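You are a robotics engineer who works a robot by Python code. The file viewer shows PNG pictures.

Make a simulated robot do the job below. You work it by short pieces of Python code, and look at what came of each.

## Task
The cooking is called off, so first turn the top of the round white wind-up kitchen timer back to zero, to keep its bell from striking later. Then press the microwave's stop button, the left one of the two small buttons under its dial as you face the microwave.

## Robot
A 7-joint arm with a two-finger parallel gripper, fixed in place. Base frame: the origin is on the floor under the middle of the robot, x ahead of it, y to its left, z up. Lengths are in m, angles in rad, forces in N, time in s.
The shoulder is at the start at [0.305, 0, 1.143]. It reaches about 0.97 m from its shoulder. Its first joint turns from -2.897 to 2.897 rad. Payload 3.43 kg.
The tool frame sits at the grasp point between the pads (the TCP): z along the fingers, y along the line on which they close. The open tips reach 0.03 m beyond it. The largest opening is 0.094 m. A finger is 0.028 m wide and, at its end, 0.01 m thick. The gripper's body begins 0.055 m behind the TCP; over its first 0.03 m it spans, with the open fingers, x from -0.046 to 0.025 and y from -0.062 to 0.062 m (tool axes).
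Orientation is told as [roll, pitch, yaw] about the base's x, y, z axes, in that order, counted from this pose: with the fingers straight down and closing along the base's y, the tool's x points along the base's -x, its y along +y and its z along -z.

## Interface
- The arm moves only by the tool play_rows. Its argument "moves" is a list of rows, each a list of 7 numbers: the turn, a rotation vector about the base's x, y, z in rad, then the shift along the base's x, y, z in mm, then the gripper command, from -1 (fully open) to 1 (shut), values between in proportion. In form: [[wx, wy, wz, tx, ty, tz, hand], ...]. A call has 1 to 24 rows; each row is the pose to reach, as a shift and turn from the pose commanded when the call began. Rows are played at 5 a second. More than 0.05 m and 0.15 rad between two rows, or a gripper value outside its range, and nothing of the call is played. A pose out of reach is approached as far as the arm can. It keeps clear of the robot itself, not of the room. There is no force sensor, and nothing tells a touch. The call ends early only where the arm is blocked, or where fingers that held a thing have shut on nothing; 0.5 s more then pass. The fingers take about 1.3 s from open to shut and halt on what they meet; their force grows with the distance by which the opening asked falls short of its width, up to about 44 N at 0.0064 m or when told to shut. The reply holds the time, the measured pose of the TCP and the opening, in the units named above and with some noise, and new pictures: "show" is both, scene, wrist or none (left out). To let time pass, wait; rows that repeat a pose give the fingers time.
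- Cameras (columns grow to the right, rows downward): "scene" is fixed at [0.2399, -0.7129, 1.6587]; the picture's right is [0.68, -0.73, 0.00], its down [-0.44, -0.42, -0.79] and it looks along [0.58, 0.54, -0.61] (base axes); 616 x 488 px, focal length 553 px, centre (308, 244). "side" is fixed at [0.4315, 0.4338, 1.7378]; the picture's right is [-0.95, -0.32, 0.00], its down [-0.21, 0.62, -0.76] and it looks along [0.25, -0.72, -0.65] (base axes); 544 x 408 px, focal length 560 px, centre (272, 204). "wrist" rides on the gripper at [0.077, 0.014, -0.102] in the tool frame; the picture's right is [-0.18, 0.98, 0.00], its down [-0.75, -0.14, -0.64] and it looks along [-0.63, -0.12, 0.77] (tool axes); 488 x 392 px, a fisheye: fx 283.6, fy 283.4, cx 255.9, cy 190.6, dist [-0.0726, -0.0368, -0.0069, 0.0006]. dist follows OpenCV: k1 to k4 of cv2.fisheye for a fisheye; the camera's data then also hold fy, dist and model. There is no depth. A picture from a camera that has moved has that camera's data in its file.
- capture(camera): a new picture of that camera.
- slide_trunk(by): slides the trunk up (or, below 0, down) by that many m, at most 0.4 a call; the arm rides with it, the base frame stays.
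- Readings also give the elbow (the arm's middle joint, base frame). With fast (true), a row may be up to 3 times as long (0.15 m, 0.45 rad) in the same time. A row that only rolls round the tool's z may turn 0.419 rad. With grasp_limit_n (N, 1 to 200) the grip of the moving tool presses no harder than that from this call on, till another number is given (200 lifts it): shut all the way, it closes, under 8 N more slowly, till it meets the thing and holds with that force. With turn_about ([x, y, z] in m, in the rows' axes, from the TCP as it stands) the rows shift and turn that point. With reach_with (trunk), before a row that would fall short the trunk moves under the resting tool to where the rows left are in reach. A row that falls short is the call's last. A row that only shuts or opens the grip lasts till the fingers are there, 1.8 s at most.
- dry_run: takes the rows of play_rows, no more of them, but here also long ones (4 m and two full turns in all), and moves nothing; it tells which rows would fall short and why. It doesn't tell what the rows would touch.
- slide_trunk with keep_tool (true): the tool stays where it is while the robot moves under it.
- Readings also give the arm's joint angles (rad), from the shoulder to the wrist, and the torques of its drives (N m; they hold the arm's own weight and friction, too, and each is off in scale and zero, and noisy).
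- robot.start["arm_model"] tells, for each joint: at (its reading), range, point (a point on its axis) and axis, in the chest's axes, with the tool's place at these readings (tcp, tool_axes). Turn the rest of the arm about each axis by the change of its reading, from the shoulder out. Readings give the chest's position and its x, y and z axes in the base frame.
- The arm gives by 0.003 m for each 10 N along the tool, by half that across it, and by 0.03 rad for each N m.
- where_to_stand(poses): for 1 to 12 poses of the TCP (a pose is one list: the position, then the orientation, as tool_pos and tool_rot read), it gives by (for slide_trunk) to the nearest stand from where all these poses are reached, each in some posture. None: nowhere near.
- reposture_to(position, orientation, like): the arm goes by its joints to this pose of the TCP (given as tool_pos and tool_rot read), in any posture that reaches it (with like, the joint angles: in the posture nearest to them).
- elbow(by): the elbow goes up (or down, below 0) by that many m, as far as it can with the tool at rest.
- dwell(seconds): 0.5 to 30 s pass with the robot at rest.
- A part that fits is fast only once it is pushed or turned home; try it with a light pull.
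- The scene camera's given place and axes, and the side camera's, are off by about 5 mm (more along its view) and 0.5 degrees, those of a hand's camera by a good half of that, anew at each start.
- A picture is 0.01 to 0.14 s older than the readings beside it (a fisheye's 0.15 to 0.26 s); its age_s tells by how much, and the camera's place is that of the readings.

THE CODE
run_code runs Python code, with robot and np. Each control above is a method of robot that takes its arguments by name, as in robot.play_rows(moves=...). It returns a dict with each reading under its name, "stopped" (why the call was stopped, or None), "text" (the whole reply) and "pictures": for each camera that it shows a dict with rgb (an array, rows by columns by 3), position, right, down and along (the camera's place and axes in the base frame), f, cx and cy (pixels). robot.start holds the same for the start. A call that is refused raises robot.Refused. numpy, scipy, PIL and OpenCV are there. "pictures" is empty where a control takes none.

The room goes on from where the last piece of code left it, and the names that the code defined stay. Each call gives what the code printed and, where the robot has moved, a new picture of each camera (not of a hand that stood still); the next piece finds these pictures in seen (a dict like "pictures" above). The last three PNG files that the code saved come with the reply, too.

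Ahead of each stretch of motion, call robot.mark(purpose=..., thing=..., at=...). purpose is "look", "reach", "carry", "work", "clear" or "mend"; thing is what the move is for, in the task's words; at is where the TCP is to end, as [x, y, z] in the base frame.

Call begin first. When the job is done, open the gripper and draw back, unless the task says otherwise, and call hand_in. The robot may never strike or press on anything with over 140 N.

Request:
begin()

```text
The code runs in /workdir/runs/start0.
clock: 0.0
tool_pos: [0.6287, 0.2991, 1.1979]
tool_rot: [-0.002, 0.002, 0.001]
grip_width: 0.0941
joint angles: [0.15, 1.826, -1.077, 1.883, -1.152, 1.939, -1.267]
joint torques: [-0.28, 21.74, 10.45, -3.02, 0.05, 0.23, -0.17]
elbow: [0.6897, -0.0245, 1.2595]
trunk travel left (down, up): [-0.258, 0.232]
chest position: [0.3076, 0.0012, 1.1421]
chest axes: [[1.0, 0.0, -0.0016], [0.0, 1.0, -0.0005], [0.0016, 0.0005, 1.0]]
at 0 s; pictures: scene, wrist, side
```

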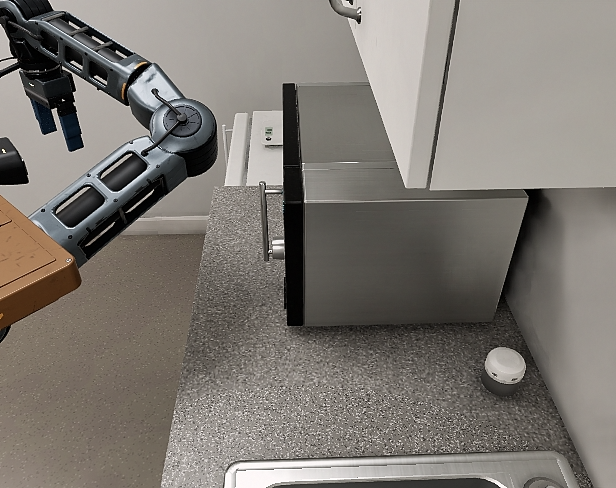

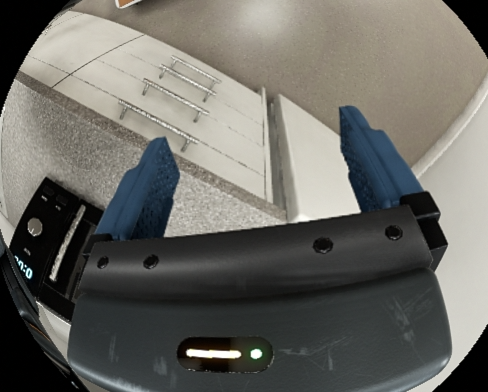

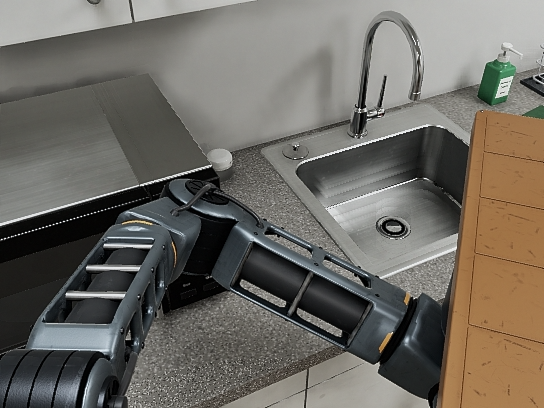

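```python
import numpy as np, cv2
from PIL import Image
s=robot.start
print(s.keys())
for k,v in s.items():
    if k not in('pictures',): print(k, v)
for c,p in s['pictures'].items():
    print(c,{k:(v if k!='rgb' else v.shape) for k,v in p.items()})
def crop(p,box,sc,name):
    im=Image.fromarray(p['rgb'] if isinstance(p,dict) else p).crop(box)
    im=im.resize((im.width*sc,im.height*sc),Image.BICUBIC); im.save(name)
crop(s['pictures']['scene'],(465,330,545,410),10,'a.png')
crop(s['pictures']['side'],(180,125,260,205),10,'b.png')
crop(s['pictures']['wrist'],(0,160,130,330),6,'c.png')
```

```text
dict_keys(['stopped', 'text', 'clock', 'tool_pos', 'tool_rot', 'grip_width', 'joint angles', 'joint torques', 'elbow', 'trunk travel left (down, up)', 'chest position', 'chest axes', 'pictures', 'arm_model'])
stopped None
text clock: 0.0
tool_pos: [0.6287, 0.2991, 1.1979]
tool_rot: [-0.002, 0.002, 0.001]
grip_width: 0.0941
joint angles: [0.15, 1.826, -1.077, 1.883, -1.152, 1.939, -1.267]
joint torques: [-0.28, 21.74, 10.45, -3.02, 0.05, 0.23, -0.17]
elbow: [0.6897, -0.0245, 1.2595]
trunk travel left (down, up): [-0.258, 0.232]
chest position: [0.3076, 0.0012, 1.1421]
chest axes: [[1.0, 0.0, -0.0016], [0.0, 1.0, -0.0005], [0.0016, 0.0005, 1.0]]
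clock 0.0
tool_pos [0.6287, 0.2991, 1.1979]
tool_rot [-0.002, 0.002, 0.001]
grip_width 0.0941
joint angles [0.15, 1.826, -1.077, 1.883, -1.152, 1.939, -1.267]
joint torques [-0.28, 21.74, 10.45, -3.02, 0.05, 0.23, -0.17]
elbow [0.6897, -0.0245, 1.2595]
trunk travel left (down, up) [-0.258, 0.232]
chest position [0.3076, 0.0012, 1.1421]
chest axes [[1.0, 0.0, -0.0016], [0.0, 1.0, -0.0005], [0.0016, 0.0005, 1.0]]
arm_model {'at': [0.15097, 1.82509, -1.07687, 1.88251, -1.15174, 1.93871, -1.26693], 'range': [[-2.86234, 2.86234], [-1.46608, 2.16421], [-2.56563, 2.56563], [0.03491, 2.56563], [-2.86234, 2.86234], [-2.00713, 2.00713], [-3.00197, 3.00197]], 'point': [[-0.002, -0.0006, 0.1013], [-0.0018, -0.0005, 0.0013], [0.1138, -0.0181, 0.0319], [0.384, -0.0245, 0.1212], [0.3877, 0.0824, 0.1772], [0.3196, 0.2986, 0.2645], [0.3197, 0.2987, 0.1945]], 'axis': [[0.0016, 0.0005, -1.0], [-0.1504, -0.9886, -0.0007], [0.9564, -0.1457, 0.253], [-0.2916, -0.4359, 0.8515], [-0.2802, 0.89, 0.3596], [-0.9541, -0.2995, -0.0022], [0.0021, 0.0006, -1.0]], 'slides': [False, False, False, False, False, False, False], 'tcp': [0.32, 0.2987, 0.0595], 'tool_axes': [[-1.0, -0.0003, -0.0021], [-0.0003, 1.0, 0.0006], [0.0021, 0.0006, -1.0]]}
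scene {'position': array([ 0.2399, -0.7129,  1.6587]), 'right': array([ 0.6849, -0.7287,  0.    ]), 'down': array([-0.4446, -0.4179, -0.7923]), 'along': array([ 0.5773,  0.5426, -0.6101]), 'f': 553.1, 'cx': 308.0, 'cy': 244.0, 'age_s': 0.082, 'rgb': (488, 616, 3)}
wrist {'position': array([0.5508, 0.3129, 1.2993]), 'right': array([ 0.184 ,  0.983 , -0.0015]), 'down': array([ 0.7542, -0.1403,  0.6415]), 'along': array([ 0.6303, -0.1191, -0.7671]), 'f': 283.6, 'cx': 255.9, 'cy': 190.6, 'fy': 283.4, 'dist': array([-0.0726, -0.0368, -0.0069,  0.0006]), 'model': 'fisheye', 'age_s': 0.241, 'rgb': (392, 488, 3)}
side {'position': array([0.4315, 0.4338, 1.7378]), 'right': array([-0.9462, -0.3235,  0.    ]), 'down': array([-0.2109,  0.6168, -0.7584]), 'along': array([ 0.2453, -0.7176, -0.6518]), 'f': 560.5, 'cx': 272.0, 'cy': 204.0, 'age_s': 0.08, 'rgb': (408, 544, 3)}
at 0 s; pictures: a.png, b.png, c.png
```

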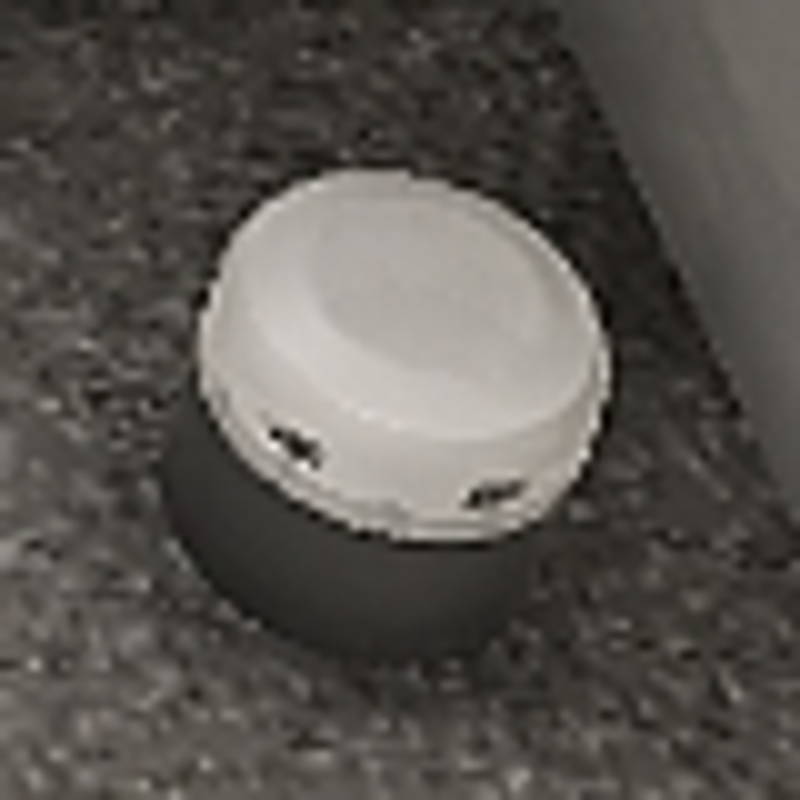

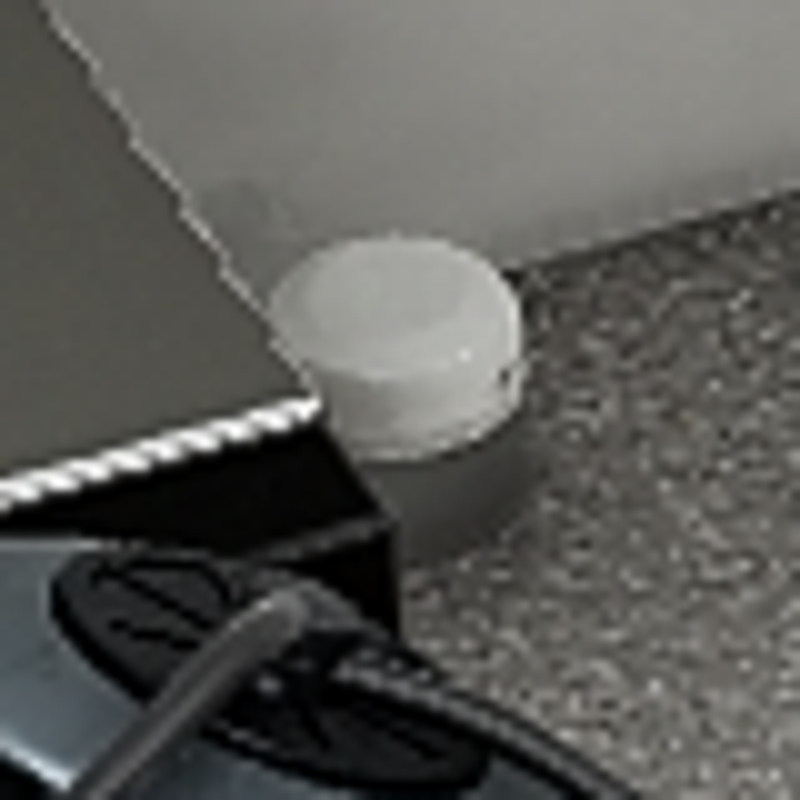

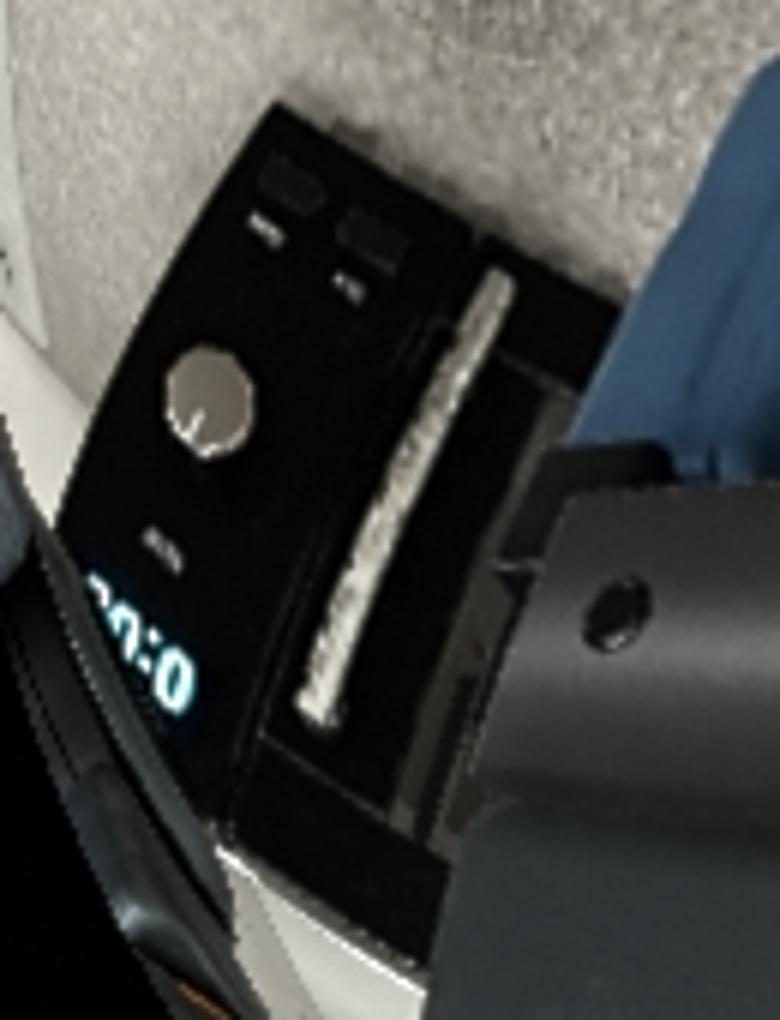

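```python
from scipy.spatial.transform import Rotation as Rot
def ray(p,u,v):
    if p.get('model')=='fisheye':
        K=np.array([[p['f'],0,p['cx']],[0,p['fy'],p['cy']],[0,0,1.]])
        xd=(u-p['cx'])/p['f']; yd=(v-p['cy'])/p['fy']; td=np.hypot(xd,yd)
        k=p['dist']; th=td
        for _ in range(50):
            f=th*(1+k[0]*th**2+k[1]*th**4+k[2]*th**6+k[3]*th**8)-td
            df=1+3*k[0]*th**2+5*k[1]*th**4+7*k[2]*th**6+9*k[3]*th**8
            th-=f/df
        d=np.array([np.sin(th)*xd/max(td,1e-9),np.sin(th)*yd/max(td,1e-9),np.cos(th)])
    else:
        d=np.array([(u-p['cx'])/p['f'],(v-p['cy'])/p['f'],1.])
    w=d[0]*np.array(p['right'])+d[1]*np.array(p['down'])+d[2]*np.array(p['along'])
    return np.array(p['position']),w/np.linalg.norm(w)
def proj(p,X):
    X=np.atleast_2d(X)-np.array(p['position'])
    x=X@np.array(p['right']);y=X@np.array(p['down']);z=X@np.array(p['along'])
    if p.get('model')=='fisheye':
        r=np.hypot(x,y);th=np.arctan2(r,z);k=p['dist']
        td=th*(1+k[0]*th**2+k[1]*th**4+k[2]*th**6+k[3]*th**8)
        return np.stack([p['cx']+p['f']*td*x/r,p['cy']+p['fy']*td*y/r],1)
    return np.stack([p['cx']+p['f']*x/z,p['cy']+p['f']*y/z],1)
def tri(*obs):
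    A=np.zeros((3,3));b=np.zeros(3);rs=[ray(*o) for o in obs]
    for o,d in rs:
        M=np.eye(3)-np.outer(d,d);A+=M;b+=M@o
    X=np.linalg.solve(A,b)
    return X,[round(float(np.linalg.norm(np.cross(X-o,d))),4) for o,d in rs]
def onz(p,u,v,z):
    o,d=ray(p,u,v);return o+d*(z-o[2])/d[2]
np.set_printoptions(precision=4,suppress=True)
P=s['pictures'];sc=P['scene'];sd=P['side'];wr=P['wrist']
print('timer top',tri((sc,465+42.5-.5,330+28.3-.5),(sd,180+39.3-.5,125+29-.5)))
crop(sc,(230,60,540,340),4,'a.png')
crop(sd,(0,50,300,350),4,'b.png')
crop(sc,(0,0,616,488),2,'c.png')
```

```text
timer top (array([ 0.8944, -0.5399,  0.9709]), [0.0022, 0.0022])
at 0 s; pictures: a.png, b.png, c.png
```

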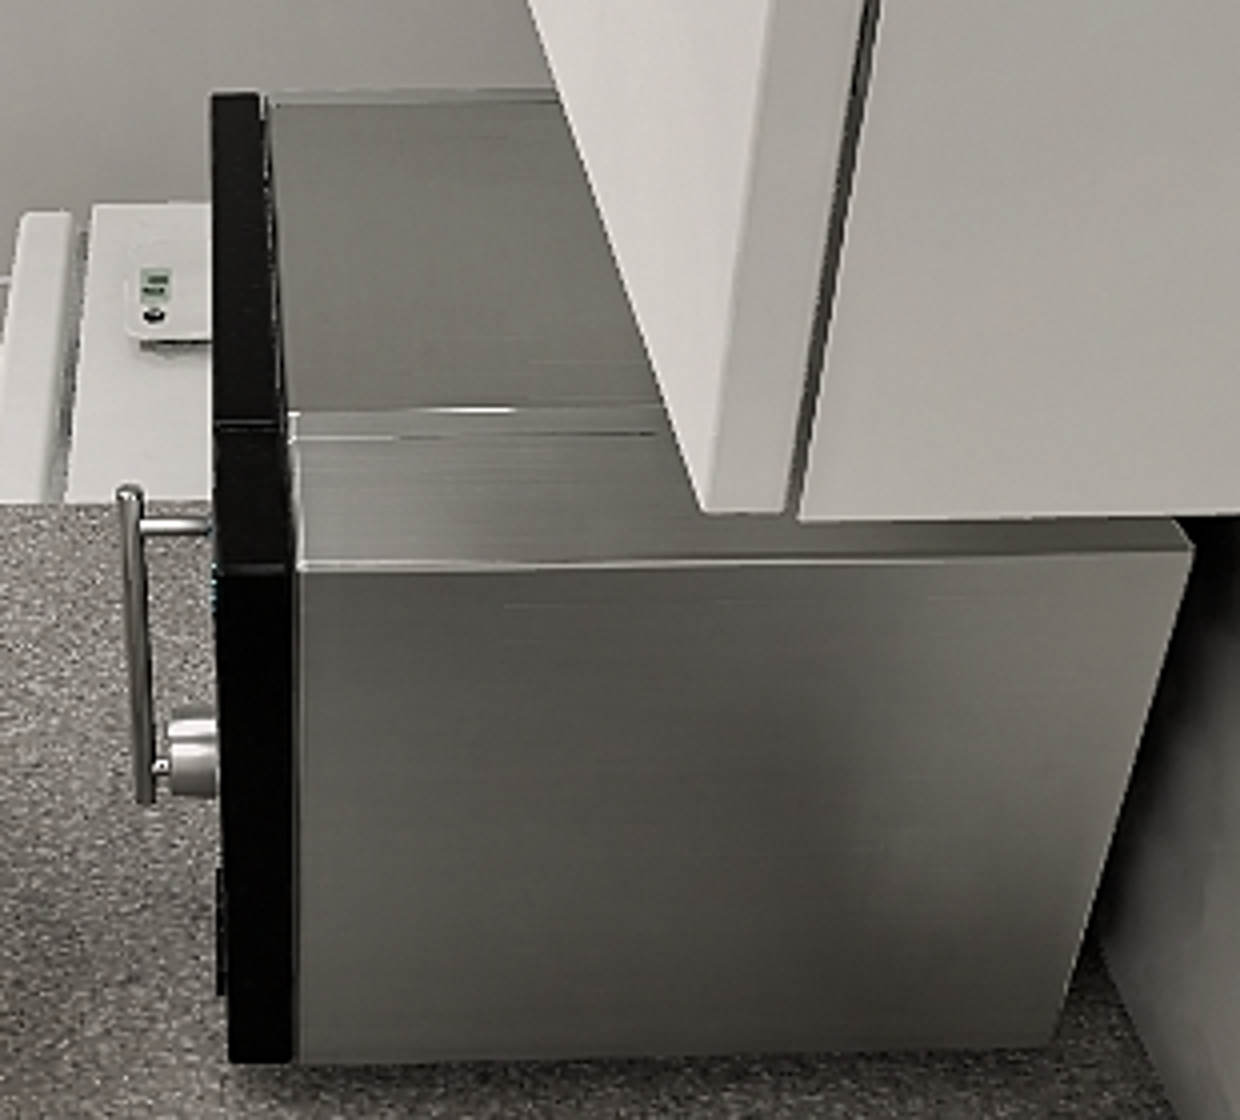

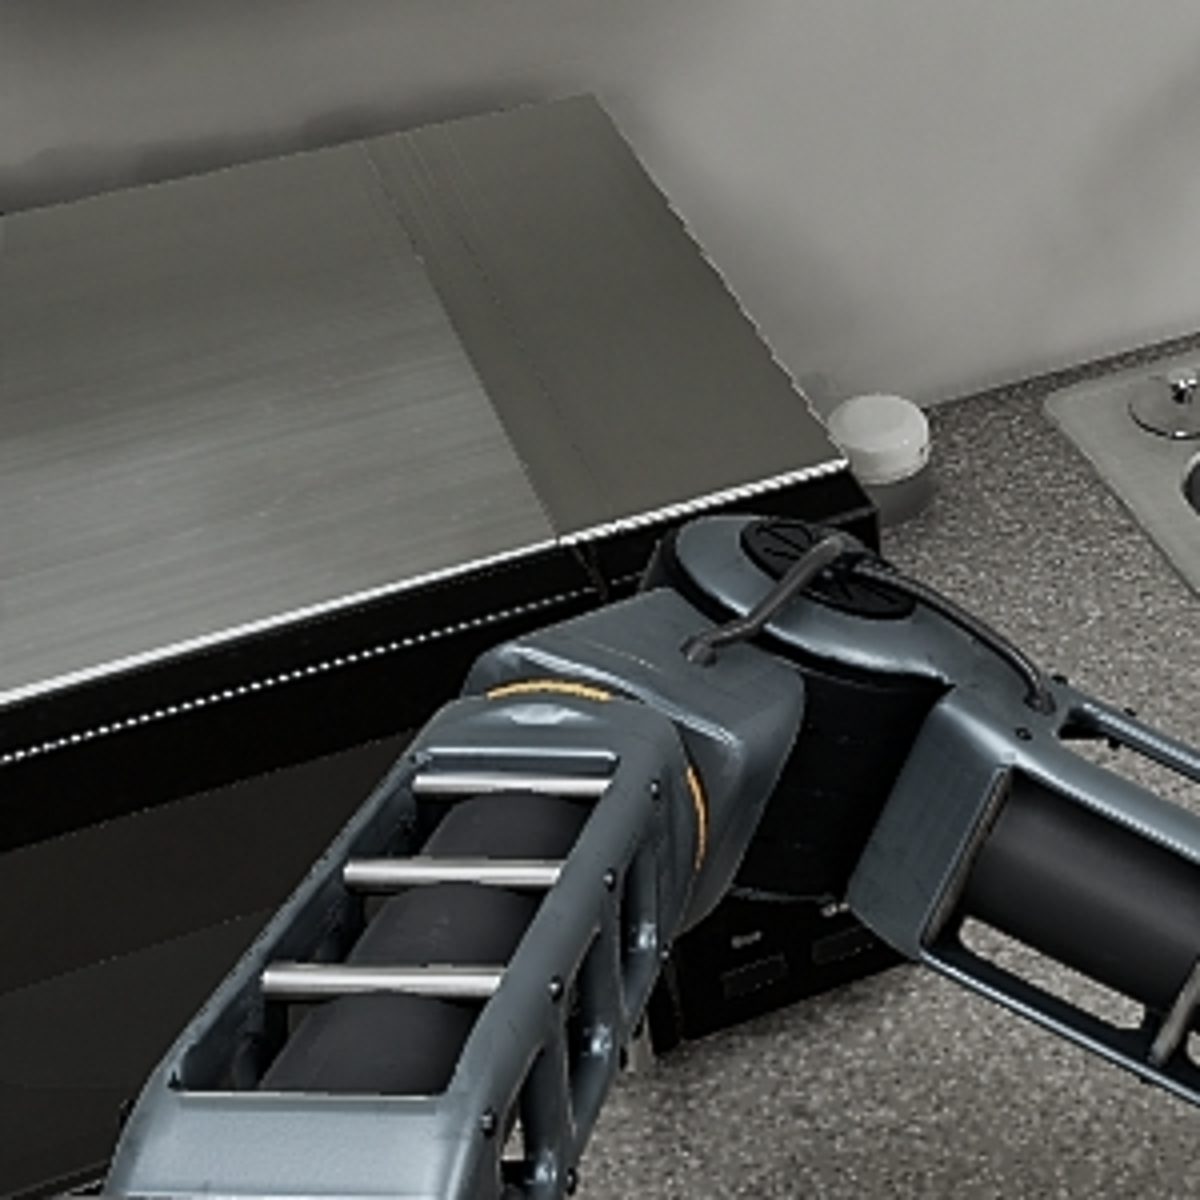

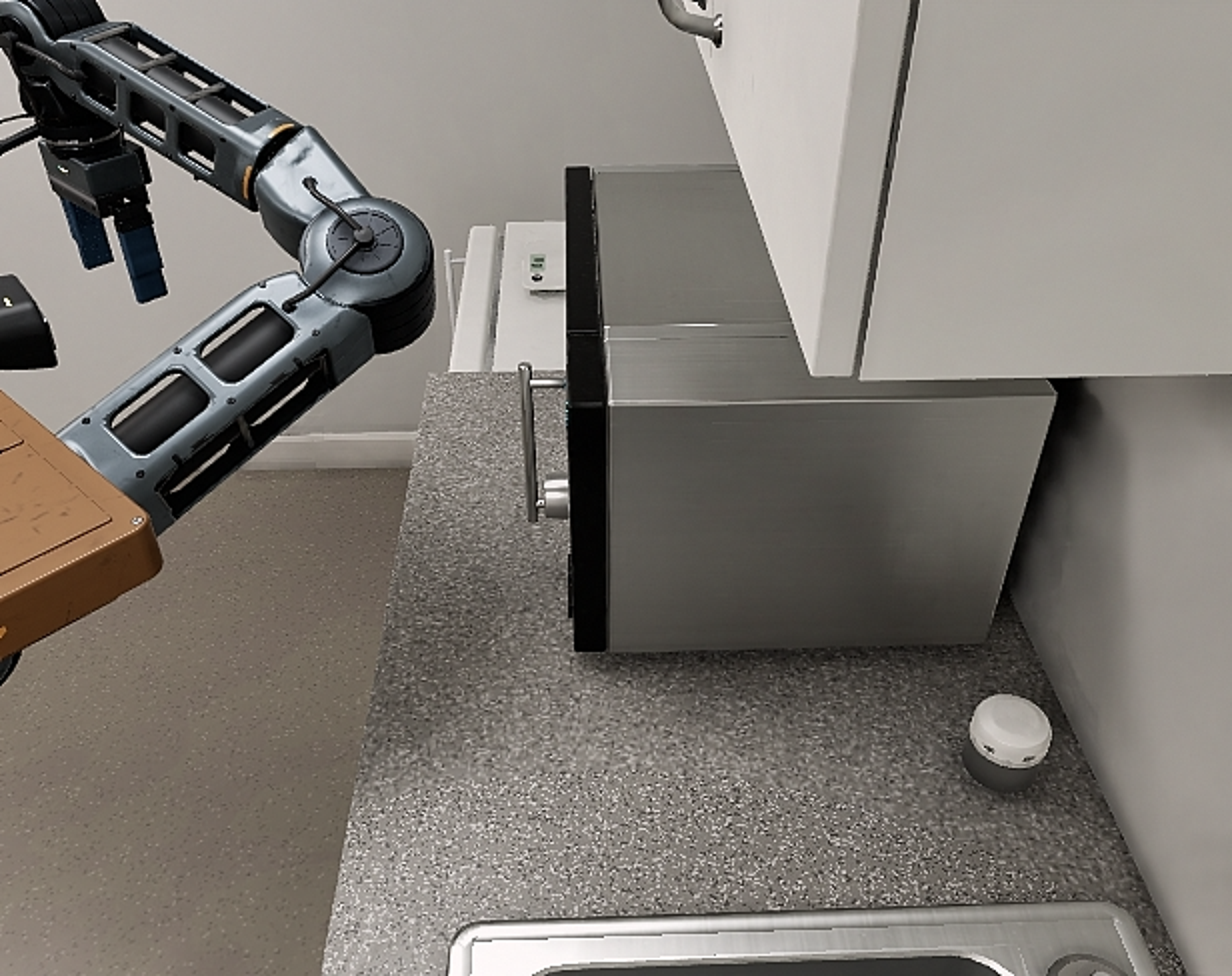

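```python
def S(u,v):return (sc,u-.5,v-.5)
def D(u,v):return (sd,u-.5,v-.5)
def W(u,v):return (wr,u-.5,v-.5)
A,e=tri(S(528,197),D(148,73.25));print('mw top back right',A,e)
B,e=tri(S(305.5,202),D(212,165.5));print('mw top front steel',B,e)
C,e=tri(S(284.5,202.5),D(219.25,177.5));print('mw top front black',C,e)
print('mw bottom front right',tri(S(287.5,325.5),W(277/6,160+100/6)))
print('stop',tri(D(755/4,50+975/4),W(372/6,160+238/6)))
print('start',tri(D(845/4,50+945/4),W(292/6,160+183/6)))
print('dial',tri(S(230+170/4,60+757/4),W(210/6,160+402/6)))
print('sink corner',tri(S(1125/2,908/2),D(1045/4,50+403/4)))
n=A-B;n[2]=0;n/=np.linalg.norm(n);print('into wall',n,np.degrees(np.arctan2(n[1],n[0])))
for z in (0.9,0.91):
    print(z,'wall',onz(sc,505,297,z),onz(sc,590,487,z),onz(sd,235,151,z),onz(sd,480,85,z))
    print('front',onz(sc,214,187,z),onz(sc,162,487,z),onz(sd,215,407,z),onz(sd,340,352,z))
    print('timer base',onz(sc,465+35.5,330+52,z))
crop(sd,(0,0,544,408),2,'a.png')
crop(wr,(0,0,488,392),2,'b.png')
```

```text
mw top back right [ 1.0041 -0.4648  1.1956] [0.0032, 0.0032]
mw top front steel [ 0.7573 -0.2223  1.1943] [0.0024, 0.0024]
mw top front black [ 0.735  -0.1988  1.1931] [0.002, 0.002]
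mw bottom front right (array([ 0.7321, -0.1978,  0.924 ]), [0.0003, 0.0003])
stop (array([ 0.7855, -0.1452,  0.9555]), [0.0035, 0.0035])
start (array([ 0.754 , -0.1737,  0.9562]), [0.0033, 0.0033])
dial (array([ 0.753 , -0.1455,  1.063 ]), [0.0018, 0.0018])
sink corner (array([ 0.8393, -0.6719,  0.9059]), [0.0009, 0.0009])
into wall [ 0.7133 -0.7008  0.    ] -44.49388566719225
0.9 wall [ 1.101  -0.4441  0.9   ] [ 0.8188 -0.7228  0.9   ] [ 0.9048 -0.656   0.9   ] [ 0.3273 -1.2197  0.9   ]
front [0.9674 0.3058 0.9   ] [ 0.3992 -0.2763  0.9   ] [0.6713 0.0166 0.9   ] [ 0.5051 -0.1502  0.9   ]
timer base [ 0.9018 -0.5394  0.9   ]
0.91 wall [ 1.0897 -0.4477  0.91  ] [ 0.8112 -0.7227  0.91  ] [ 0.8991 -0.643   0.91  ] [ 0.3285 -1.1999  0.91  ]
front [0.9578 0.2923 0.91  ] [ 0.3971 -0.2821  0.91  ] [0.6684 0.0216 0.91  ] [ 0.5042 -0.1433  0.91  ]
timer base [ 0.8931 -0.5417  0.91  ]
at 0 s; pictures: a.png, b.png
```

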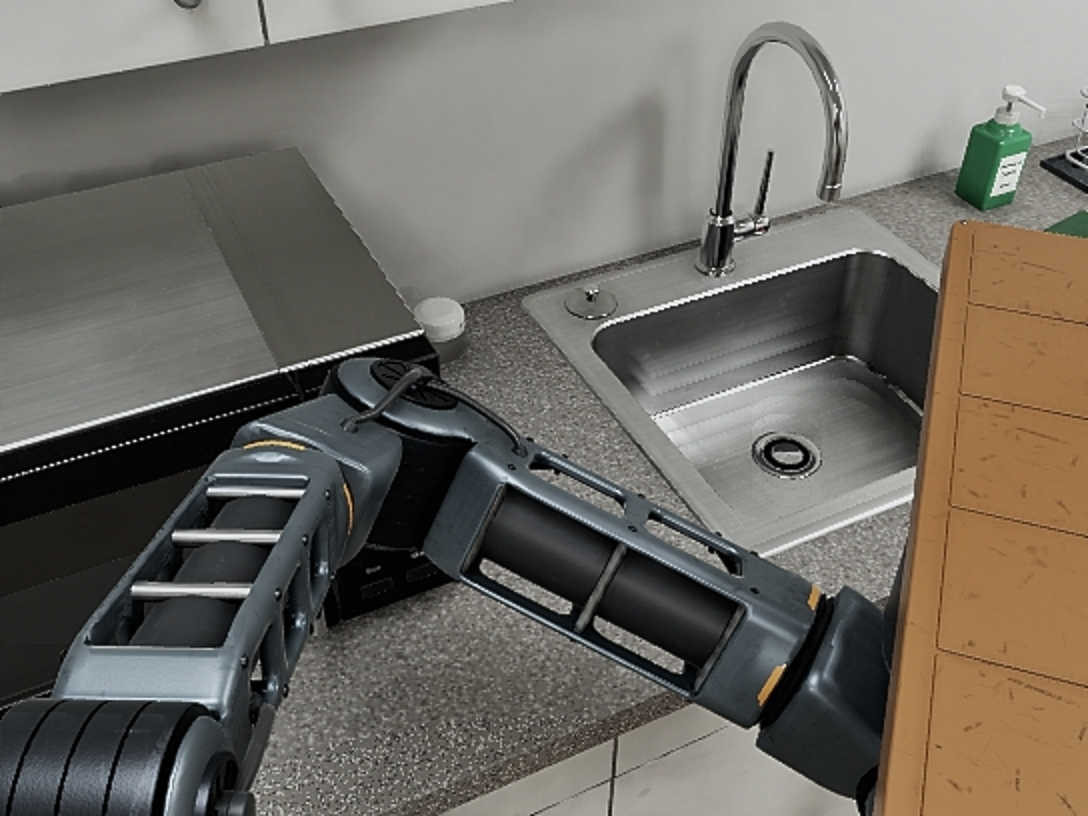

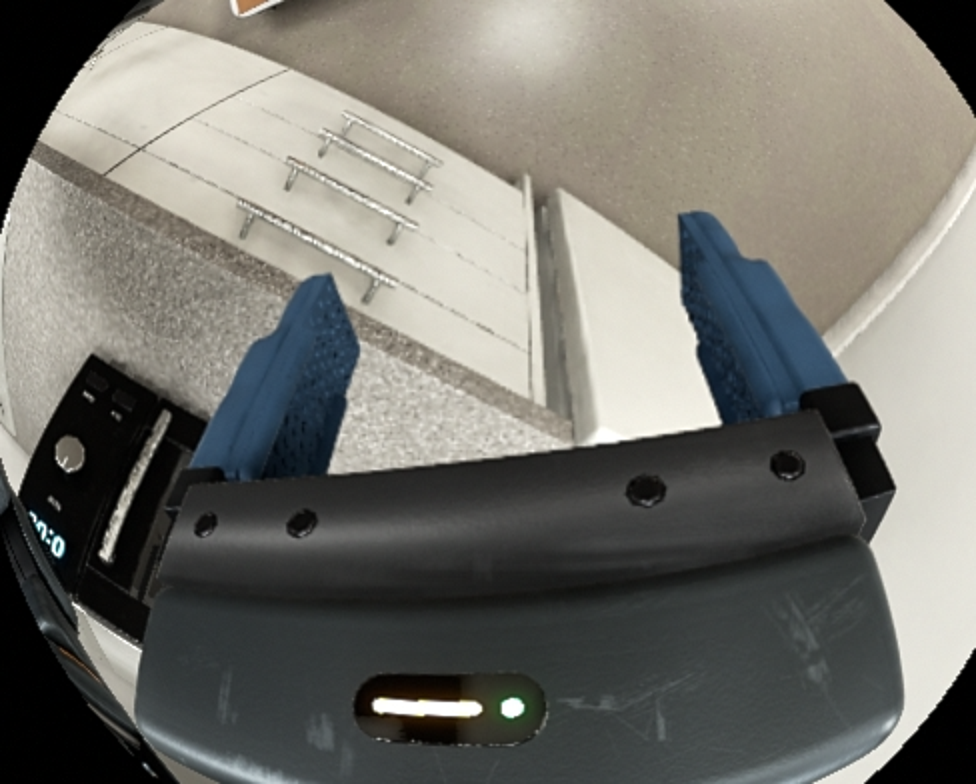

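```python
def avg(cam,n=8):
    L=[]
    for i in range(n):
        r=robot.capture(camera=cam);p=r['pictures'][cam];L.append(p['rgb'].astype(float))
    p=dict(p);p['f32']=np.mean(L,0);p['rgb']=p['f32'].round().astype(np.uint8);print(r.get('clock'));return p
sc=avg('scene');sd=avg('side')
def cropg(p,box,k,name,g=0.6):
    a=p.get('f32',p['rgb']).astype(np.float32)[box[1]:box[3],box[0]:box[2]]
    a=cv2.resize(a,None,fx=k,fy=k,interpolation=cv2.INTER_CUBIC).clip(0,255)
    Image.fromarray((255*(a/255)**g).astype(np.uint8)).save(name)
cropg(sc,(475,340,535,400),16,'a.png',0.7)
cropg(sd,(195,140,245,190),16,'b.png',0.7)
nv=np.array([np.cos(np.radians(-44.7)),np.sin(np.radians(-44.7)),0]);tv=np.array([-nv[1],nv[0],0]);zv=np.array([0,0,1.])
def K(X):return np.array([X@nv,X@tv,X[2]])
def Bs(n,t,z):return n*nv+t*tv+z*zv
for z in (1.35,1.38,1.4,1.42,1.45):
    print(z,K(onz(sc,407,188,z)),K(onz(sc,615,187,z)),K(onz(sd,0,46,z)),K(onz(sd,256,0,z)))
```

```text
None
None
1.35 [0.7942 0.1555 1.35  ] [1.0141 0.1495 1.35  ] [0.9397 0.6254 1.35  ] [0.9348 0.181  1.35  ]
1.38 [0.7823 0.1075 1.38  ] [0.9808 0.1021 1.38  ] [0.8672 0.6243 1.38  ] [0.8626 0.2143 1.38  ]
1.4 [0.7744 0.0755 1.4   ] [0.9587 0.0705 1.4   ] [0.8188 0.6236 1.4   ] [0.8145 0.2365 1.4   ]
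1.42 [0.7665 0.0436 1.42  ] [0.9365 0.039  1.42  ] [0.7704 0.6229 1.42  ] [0.7664 0.2587 1.42  ]
1.45 [ 0.7546 -0.0044  1.45  ] [ 0.9033 -0.0084  1.45  ] [0.6978 0.6219 1.45  ] [0.6942 0.2921 1.45  ]
at 0 s; pictures: a.png, b.png
```

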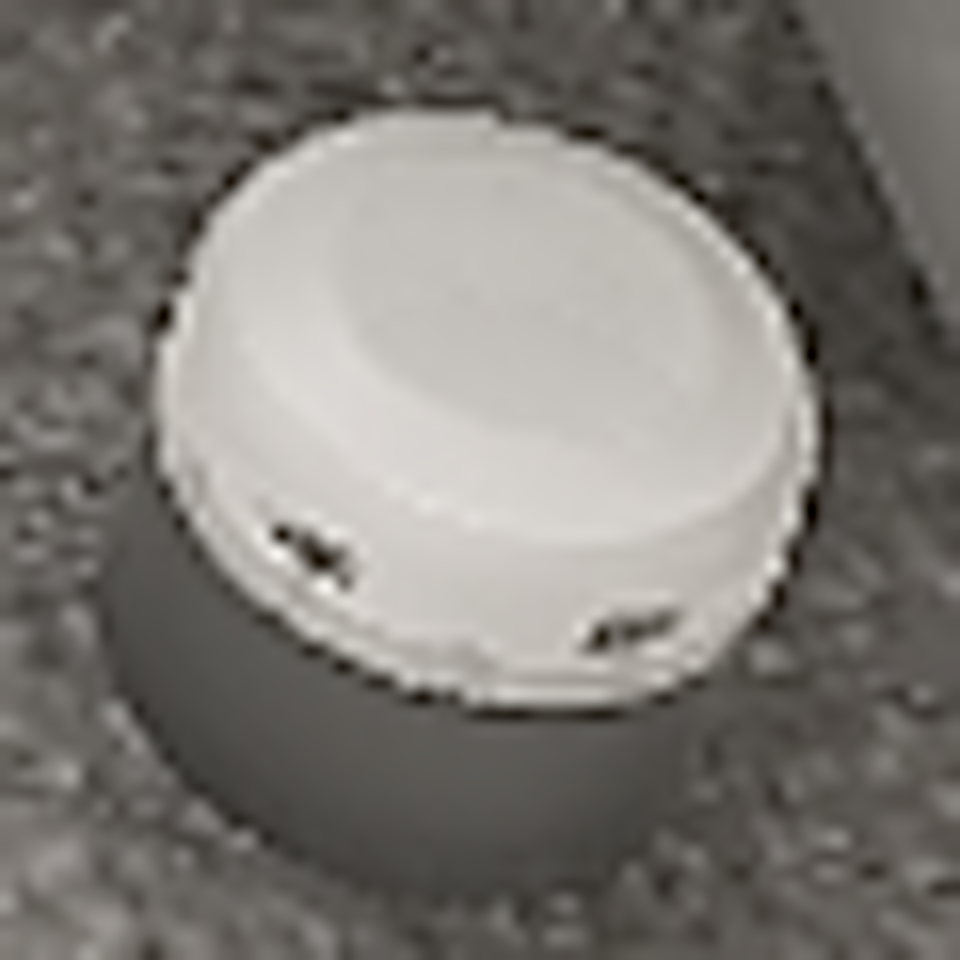

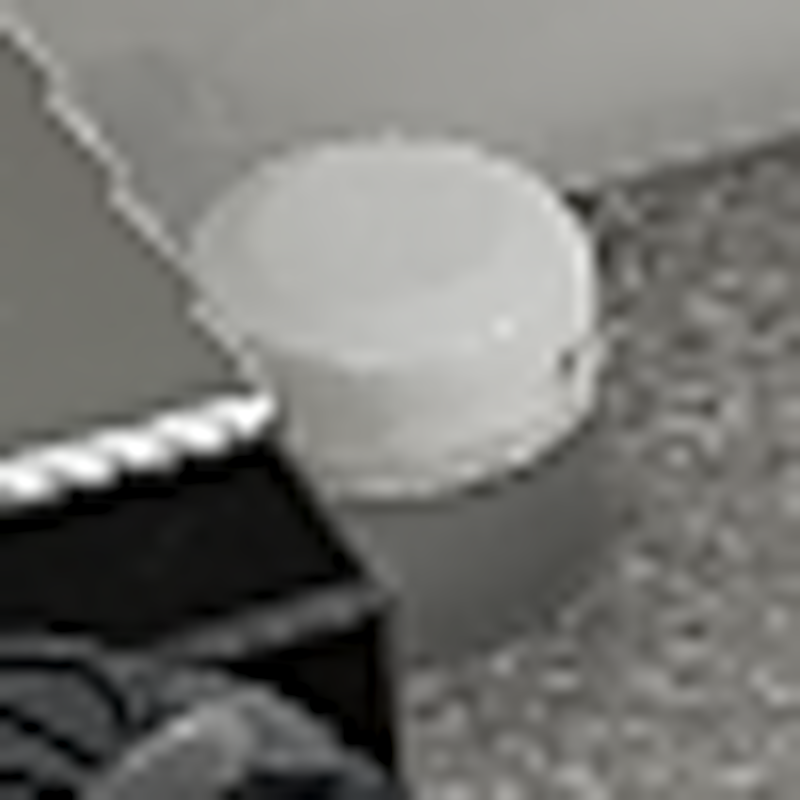

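```python
R0=np.diag([-1.,1,-1])
def Rof(rpy):return Rot.from_euler('xyz',rpy).as_matrix()@R0
def rpyof(R):return Rot.from_matrix(R@R0.T).as_euler('xyz')
YAW=np.radians(-44.7)
def Rt(alpha,phi):  # tilt (fingers toward wall), azimuth CCW from the wall normal, degrees
    return Rof([0,-np.radians(alpha),YAW+np.radians(phi)])
am=s['arm_model']
def fk(q,st=None):
    st=st or cur
    T=np.eye(4);pts=[]
    for i in range(7):
        a=np.array(am['axis'][i]);a/=np.linalg.norm(a);p=np.array(am['point'][i])
        pts.append(T[:3,:3]@p+T[:3,3])
        R=Rot.from_rotvec(a*(q[i]-am['at'][i])).as_matrix();M=np.eye(4);M[:3,:3]=R;M[:3,3]=p-R@p;T=T@M
    c=np.array(st['chest position']);Ca=np.array(st['chest axes']).T
    tcp=T[:3,:3]@np.array(am['tcp'])+T[:3,3];R=T[:3,:3]@np.array(am['tool_axes']).T
    return c+Ca@tcp,Ca@R,[c+Ca@p for p in pts]
cur=s
print(fk(s['joint angles'])[:2])
T0=np.array([0.8944,-0.5399,0.9709]);print(K(T0))
for al in (0,20,30,40):
    out=[]
    for ph in (-45,-30,0,30,45,60,75):
        R=Rt(al,ph);p=T0+[0,0,-0.012]-0.015*R[:,2]
        r=robot.where_to_stand(poses=[list(p)+list(rpyof(R))])
        out.append((ph,r.get('by',r['text'])))
    print(al,out)
print(r)
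```

```text
(array([0.6273, 0.3002, 1.2011]), array([[-1.    , -0.0016,  0.0019],
       [-0.0016,  1.    , -0.0005],
       [-0.0019, -0.0005, -1.    ]]))
[1.0155 0.2454 0.9709]
0 [(-45, None), (-30, None), (0, None), (30, None), (45, None), (60, None), (75, None)]
20 [(-45, None), (-30, None), (0, 0.0), (30, None), (45, None), (60, None), (75, None)]
30 [(-45, None), (-30, 0.0), (0, 0.0), (30, 0.0), (45, 0.0), (60, None), (75, None)]
40 [(-45, 0.0), (-30, 0.0), (0, 0.0), (30, 0.0), (45, 0.0), (60, None), (75, None)]
{'stopped': None, 'text': 'by: None', 'by': None, 'pictures': {}}
at 0 s; pictures: scene, wrist, side
```

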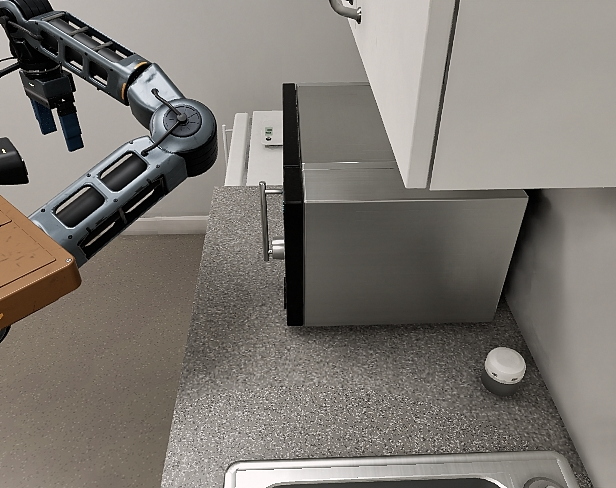

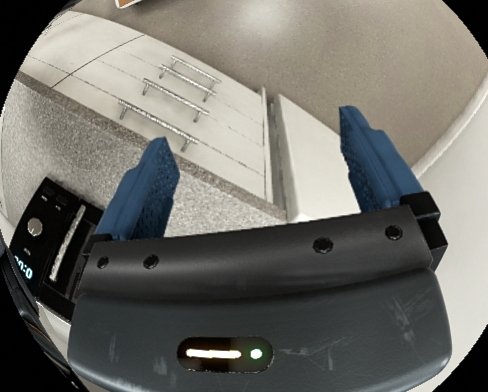

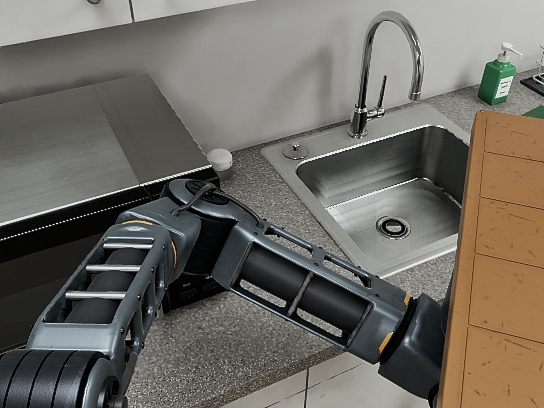

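```python
from scipy.interpolate import CubicSpline
from scipy.spatial.transform import Slerp
cmd={'p':np.array(s['tool_pos']),'R':Rof(s['tool_rot'])}
def rows_of(poses):
    return [list(Rot.from_matrix(R@cmd['R'].T).as_rotvec())+list((p-cmd['p'])*1000)+[float(g)] for p,R,g in poses]
def steps(poses):
    pp=[cmd['p']]+[p for p,_,_ in poses];RR=[cmd['R']]+[R for _,R,_ in poses]
    return (max(np.linalg.norm(a-b) for a,b in zip(pp,pp[1:])),max(Rot.from_matrix(a@b.T).magnitude() for a,b in zip(RR,RR[1:])))
def ease(N,a=0.18):
    x=np.linspace(0,1,2001);v=np.minimum(1,np.minimum((x+.02)/a,(1.02-x)/a));c=np.cumsum(v);c=(c-c[0])/(c[-1]-c[0])
    return np.interp(np.arange(1,N+1)/N,x,c)
def path(wps,N,a=0.18):
    # wps: rows of (n,t,z,alpha,phi,grip)
    w=np.array(wps,float);d=np.r_[0,np.cumsum(np.linalg.norm(np.diff(w[:,:3],axis=0),axis=1))];d/=d[-1]
    cs=CubicSpline(d,w[:,:5],bc_type='natural')
    out=[]
    for u in ease(N,a):
        v=cs(u);out.append((Bs(*v[:3]),Rt(v[3],v[4]),np.interp(u,d,w[:,5])))
    return out
log=[]
def play(poses,**kw):
    global cur
    r=robot.play_rows(moves=rows_of(poses),**kw);cur=r;log.append(r)
    if r['stopped'] is None: cmd['p'],cmd['R']=poses[-1][0].copy(),poses[-1][1].copy()
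    print(r['text']);print('K',K(np.array(r['tool_pos'])),'err',np.array(r['tool_pos'])-poses[-1][0],Rot.from_matrix(Rof(r['tool_rot'])@poses[-1][1].T).as_rotvec())
    return r
k0=K(cmd['p']);print(k0)
ps=path([(*k0,0,44.7,-1),(0.41,0.555,1.24,5,33,-1),(0.53,0.40,1.26,13,20,-1),(0.64,0.255,1.23,22,8,-1),(0.78,0.235,1.145,30,1,-1),(0.915,0.245,1.065,35,-3,-1)],24,0.16)
print(steps(ps))
for p,R,g in ps:print(K(p))
print(robot.dry_run(moves=rows_of(ps)))
```

```text
[0.2365 0.6548 1.1979]
(np.float64(0.04598725115883433), 0.06299635623731639)
[0.2465 0.6502 1.2004]
[0.2667 0.6408 1.2053]
[0.2968 0.6263 1.2126]
[0.3339 0.6068 1.2217]
[0.3698 0.5851 1.2304]
[0.4034 0.5605 1.2384]
[0.434  0.5325 1.2456]
[0.4618 0.5011 1.2517]
[0.4876 0.4668 1.2563]
[0.5118 0.43   1.2592]
[0.5352 0.3912 1.26  ]
[0.5584 0.3515 1.2582]
[0.5826 0.3138 1.2532]
[0.6089 0.281  1.2444]
[0.6383 0.256  1.2309]
[0.6717 0.2411 1.2124]
[0.7081 0.2345 1.1903]
[0.7462 0.2335 1.1662]
[0.7846 0.2353 1.1421]
[0.8223 0.2378 1.1192]
[0.8586 0.2405 1.0977]
[0.887  0.2427 1.0812]
[0.9058 0.2442 1.0703]
[0.915 0.245 1.065]
{'stopped': None, 'text': 'every row is in reach', 'every row is in reach': '', 'pictures': {}}
at 0 s; pictures: scene, wrist, side
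```

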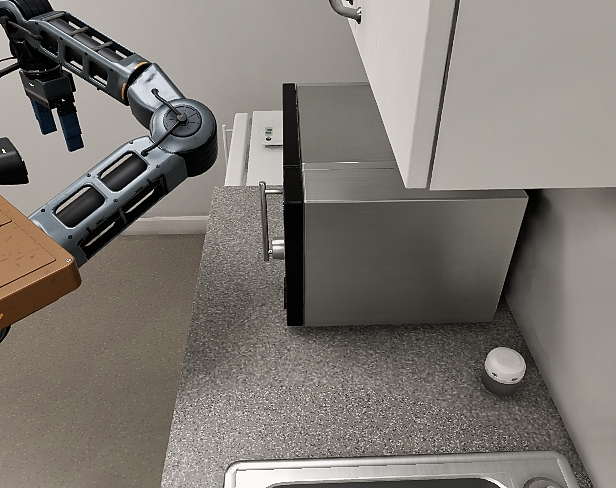

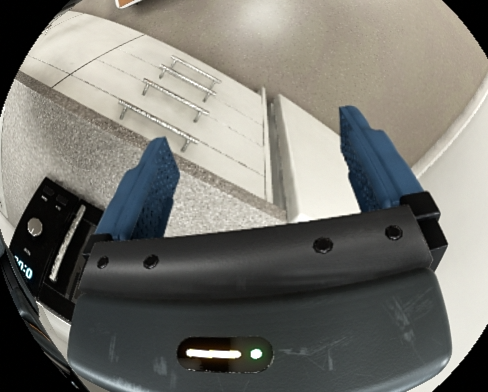

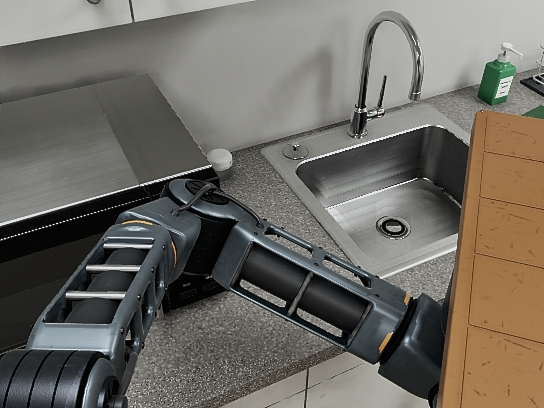

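```python
ps=path([(*k0,0,44.7,-1),(0.41,0.555,1.24,5,33,-1),(0.53,0.40,1.26,13,20,-1),(0.64,0.255,1.23,22,8,-1),(0.78,0.235,1.135,30,1,-1),(0.942,0.245,1.03,35,-3,-1)],24,0.16)
print(steps(ps),robot.dry_run(moves=rows_of(ps))['text'])
robot.mark(purpose='reach',thing='the top of the kitchen timer',at=list(ps[-1][0]))
r=play(ps)
w1=avg('wrist',4)
uv=proj(w1,T0-[0,0,0.025])[0].astype(int);print(uv)
cropg(w1,(uv[0]-70,max(uv[1]-70,0),uv[0]+70,uv[1]+70),7,'a.png',0.8)
Image.open('a.png').rotate(180).save('a.png')
```

```text
(np.float64(0.047955350768114975), 0.0659431714756616) every row is in reach
clock: 6.0
tool_pos: [0.8409, -0.4866, 1.0324]
tool_rot: [0.002, -0.609, -0.835]
grip_width: 0.0941
joint angles: [1.421, 1.604, -1.457, 1.508, -2.037, 1.318, -2.178]
joint torques: [0.21, 27.18, 12.38, -0.37, -0.64, -0.04, -0.03]
elbow: [0.4052, -0.3923, 1.1619]
joints allow a turn about the tool's z of: [5.76, -0.873]
trunk travel left (down, up): [-0.258, 0.232]
chest position: [0.3066, -0.0022, 1.1419]
chest axes: [[1.0, 0.0, -0.0014], [0.0, 1.0, 0.0009], [0.0014, -0.0009, 1.0]]
K [0.94   0.2456 1.0324] err [-0.001   0.0019  0.0024] [ 0.0025  0.     -0.0013]
None
[263 106]
at 6 s; pictures: scene, wrist, side, a.png
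```

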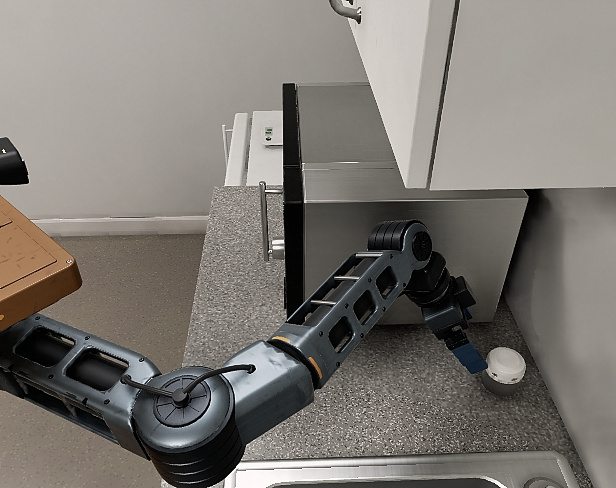

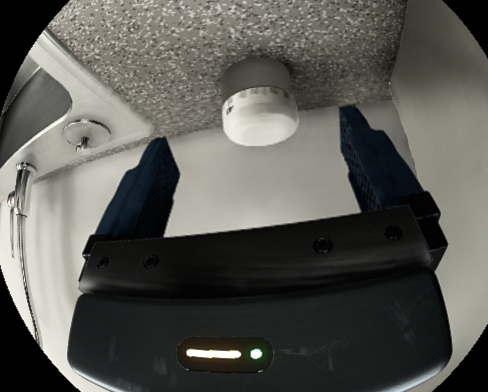

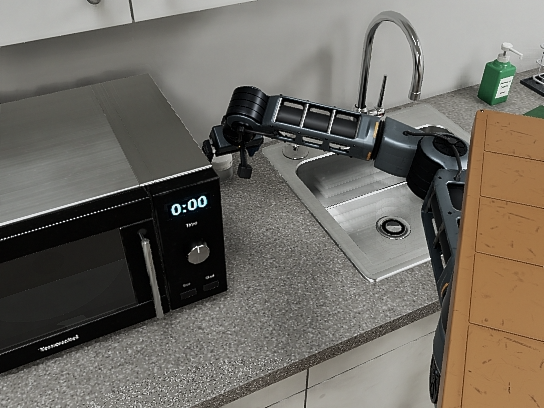

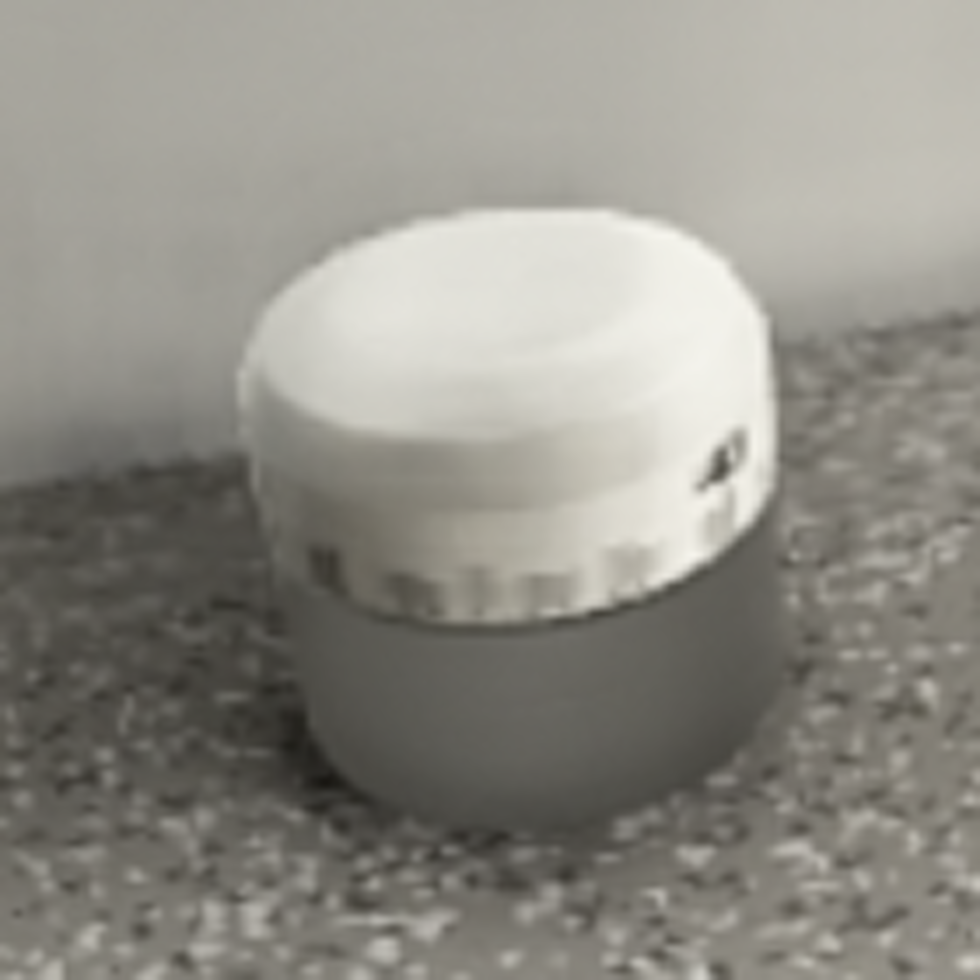

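```python
from scipy.optimize import least_squares
from scipy.ndimage import map_coordinates
w1=avg('wrist',12);sc1=avg('scene',6);sd1=avg('side',6)
# seam points (white/dark), picked in the crops
def wpt(x,y):return (263-70+(980-x)/7-.5,106-70+(980-y)/7-.5)
seam_w=[wpt(*a) for a in [(300,588),(350,612),(420,627),(490,629),(560,620),(630,603),(700,568),(750,525),(772,492)]]
bot_w=[wpt(*a) for a in [(315,725),(350,772),(410,810),(480,828),(700,768),(765,690)]]
seam_s=[(475+x/16-.5,340+y/16-.5) for x,y in [(158,440),(190,520),(260,600),(350,670),(450,700),(560,710),(680,690),(760,610),(810,500)]]
bot_s=[(475+x/16-.5,340+y/16-.5) for x,y in [(105,670),(160,770),(260,850),(360,890)]]
seam_d=[(195+x/16-.5,140+y/16-.5) for x,y in [(330,495),(400,500),(480,485),(550,445),(595,390)]]
def rad(p,pts,c,z):return np.array([np.linalg.norm(onz(p,u,v,z)[:2]-c) for u,v in pts])
def res(x):
    c=x[:2];return np.r_[(rad(w1,seam_w,c,x[2])-x[3])*3,rad(sc,seam_s,c+x[4:6],x[2])-x[3],rad(sd,seam_d,c+x[6:8],x[2])-x[3],x[4:8]*.15]
o=least_squares(res,[.894,-.54,.942,.032,0,0,0,0]);print(o.x,np.abs(o.fun).max());cx=o.x[:2];zs=o.x[2];rs=o.x[3]
print(K(np.r_[cx,zs]))
for z in (.905,.91,.915):print(z,rad(w1,bot_w,cx,z),rad(sc,bot_s,cx+o.x[4:6],z))
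def unroll(p,c,zs,r=0.031,a0=-180,a1=180,k=4):
    a=np.radians(np.arange(a0,a1,1/k));z=zs+np.arange(0.028,-0.034,-0.00054/k)
    A_,Z_=np.meshgrid(a,z);th=A_+YAW+np.pi
    X=np.stack([c[0]+r*np.cos(th),c[1]+r*np.sin(th),Z_],-1).reshape(-1,3)
    uv=proj(p,X);im=p.get('f32',p['rgb']).astype(float)
    out=np.stack([map_coordinates(im[...,i],[uv[:,1],uv[:,0]],order=3) for i in range(3)],-1)
    vis=((np.array(p['position'])-X)[:,:2]*np.stack([np.cos(th).ravel(),np.sin(th).ravel()],1)).sum(1)>0
    out[~vis]=0;out=np.ascontiguousarray(out.reshape(*A_.shape,3).clip(0,255).astype(np.uint8))
    for d in range(a0,a1,30):cv2.putText(out,'|%d'%d,((d-a0)*k-2,out.shape[0]-5),0,.5,(255,255,0),1)
    return out
offs=o.x[4:6];offd=o.x[6:8]
Image.fromarray(np.vstack([unroll(w1,cx,zs,rs,-120,180),unroll(sc,cx+offs,zs,rs,-120,180),unroll(sd,cx+offd,zs,rs,-120,180)])).save('a.png')
cropg(sd1,(130,170,250,330),7,'b.png',0.6)
cropg(sd1,(190,80,290,190),9,'c.png',0.6)
```

```text
None
None
None
[ 0.8939 -0.5451  0.9451  0.0317 -0.0021  0.0045  0.0044  0.0045] 0.0016751762188907254
[1.0187 0.2413 0.9451]
0.905 [0.0305 0.0263 0.0236 0.0223 0.0229 0.0286] [0.0291 0.0271 0.0254 0.0245]
0.91 [0.0293 0.0276 0.0271 0.0272 0.0264 0.0285] [0.0305 0.0302 0.0295 0.0288]
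0.915 [0.0294 0.0299 0.0313 0.0322 0.0305 0.0297] [0.0325 0.0336 0.0337 0.0331]
at 6 s; pictures: a.png, b.png, c.png
```

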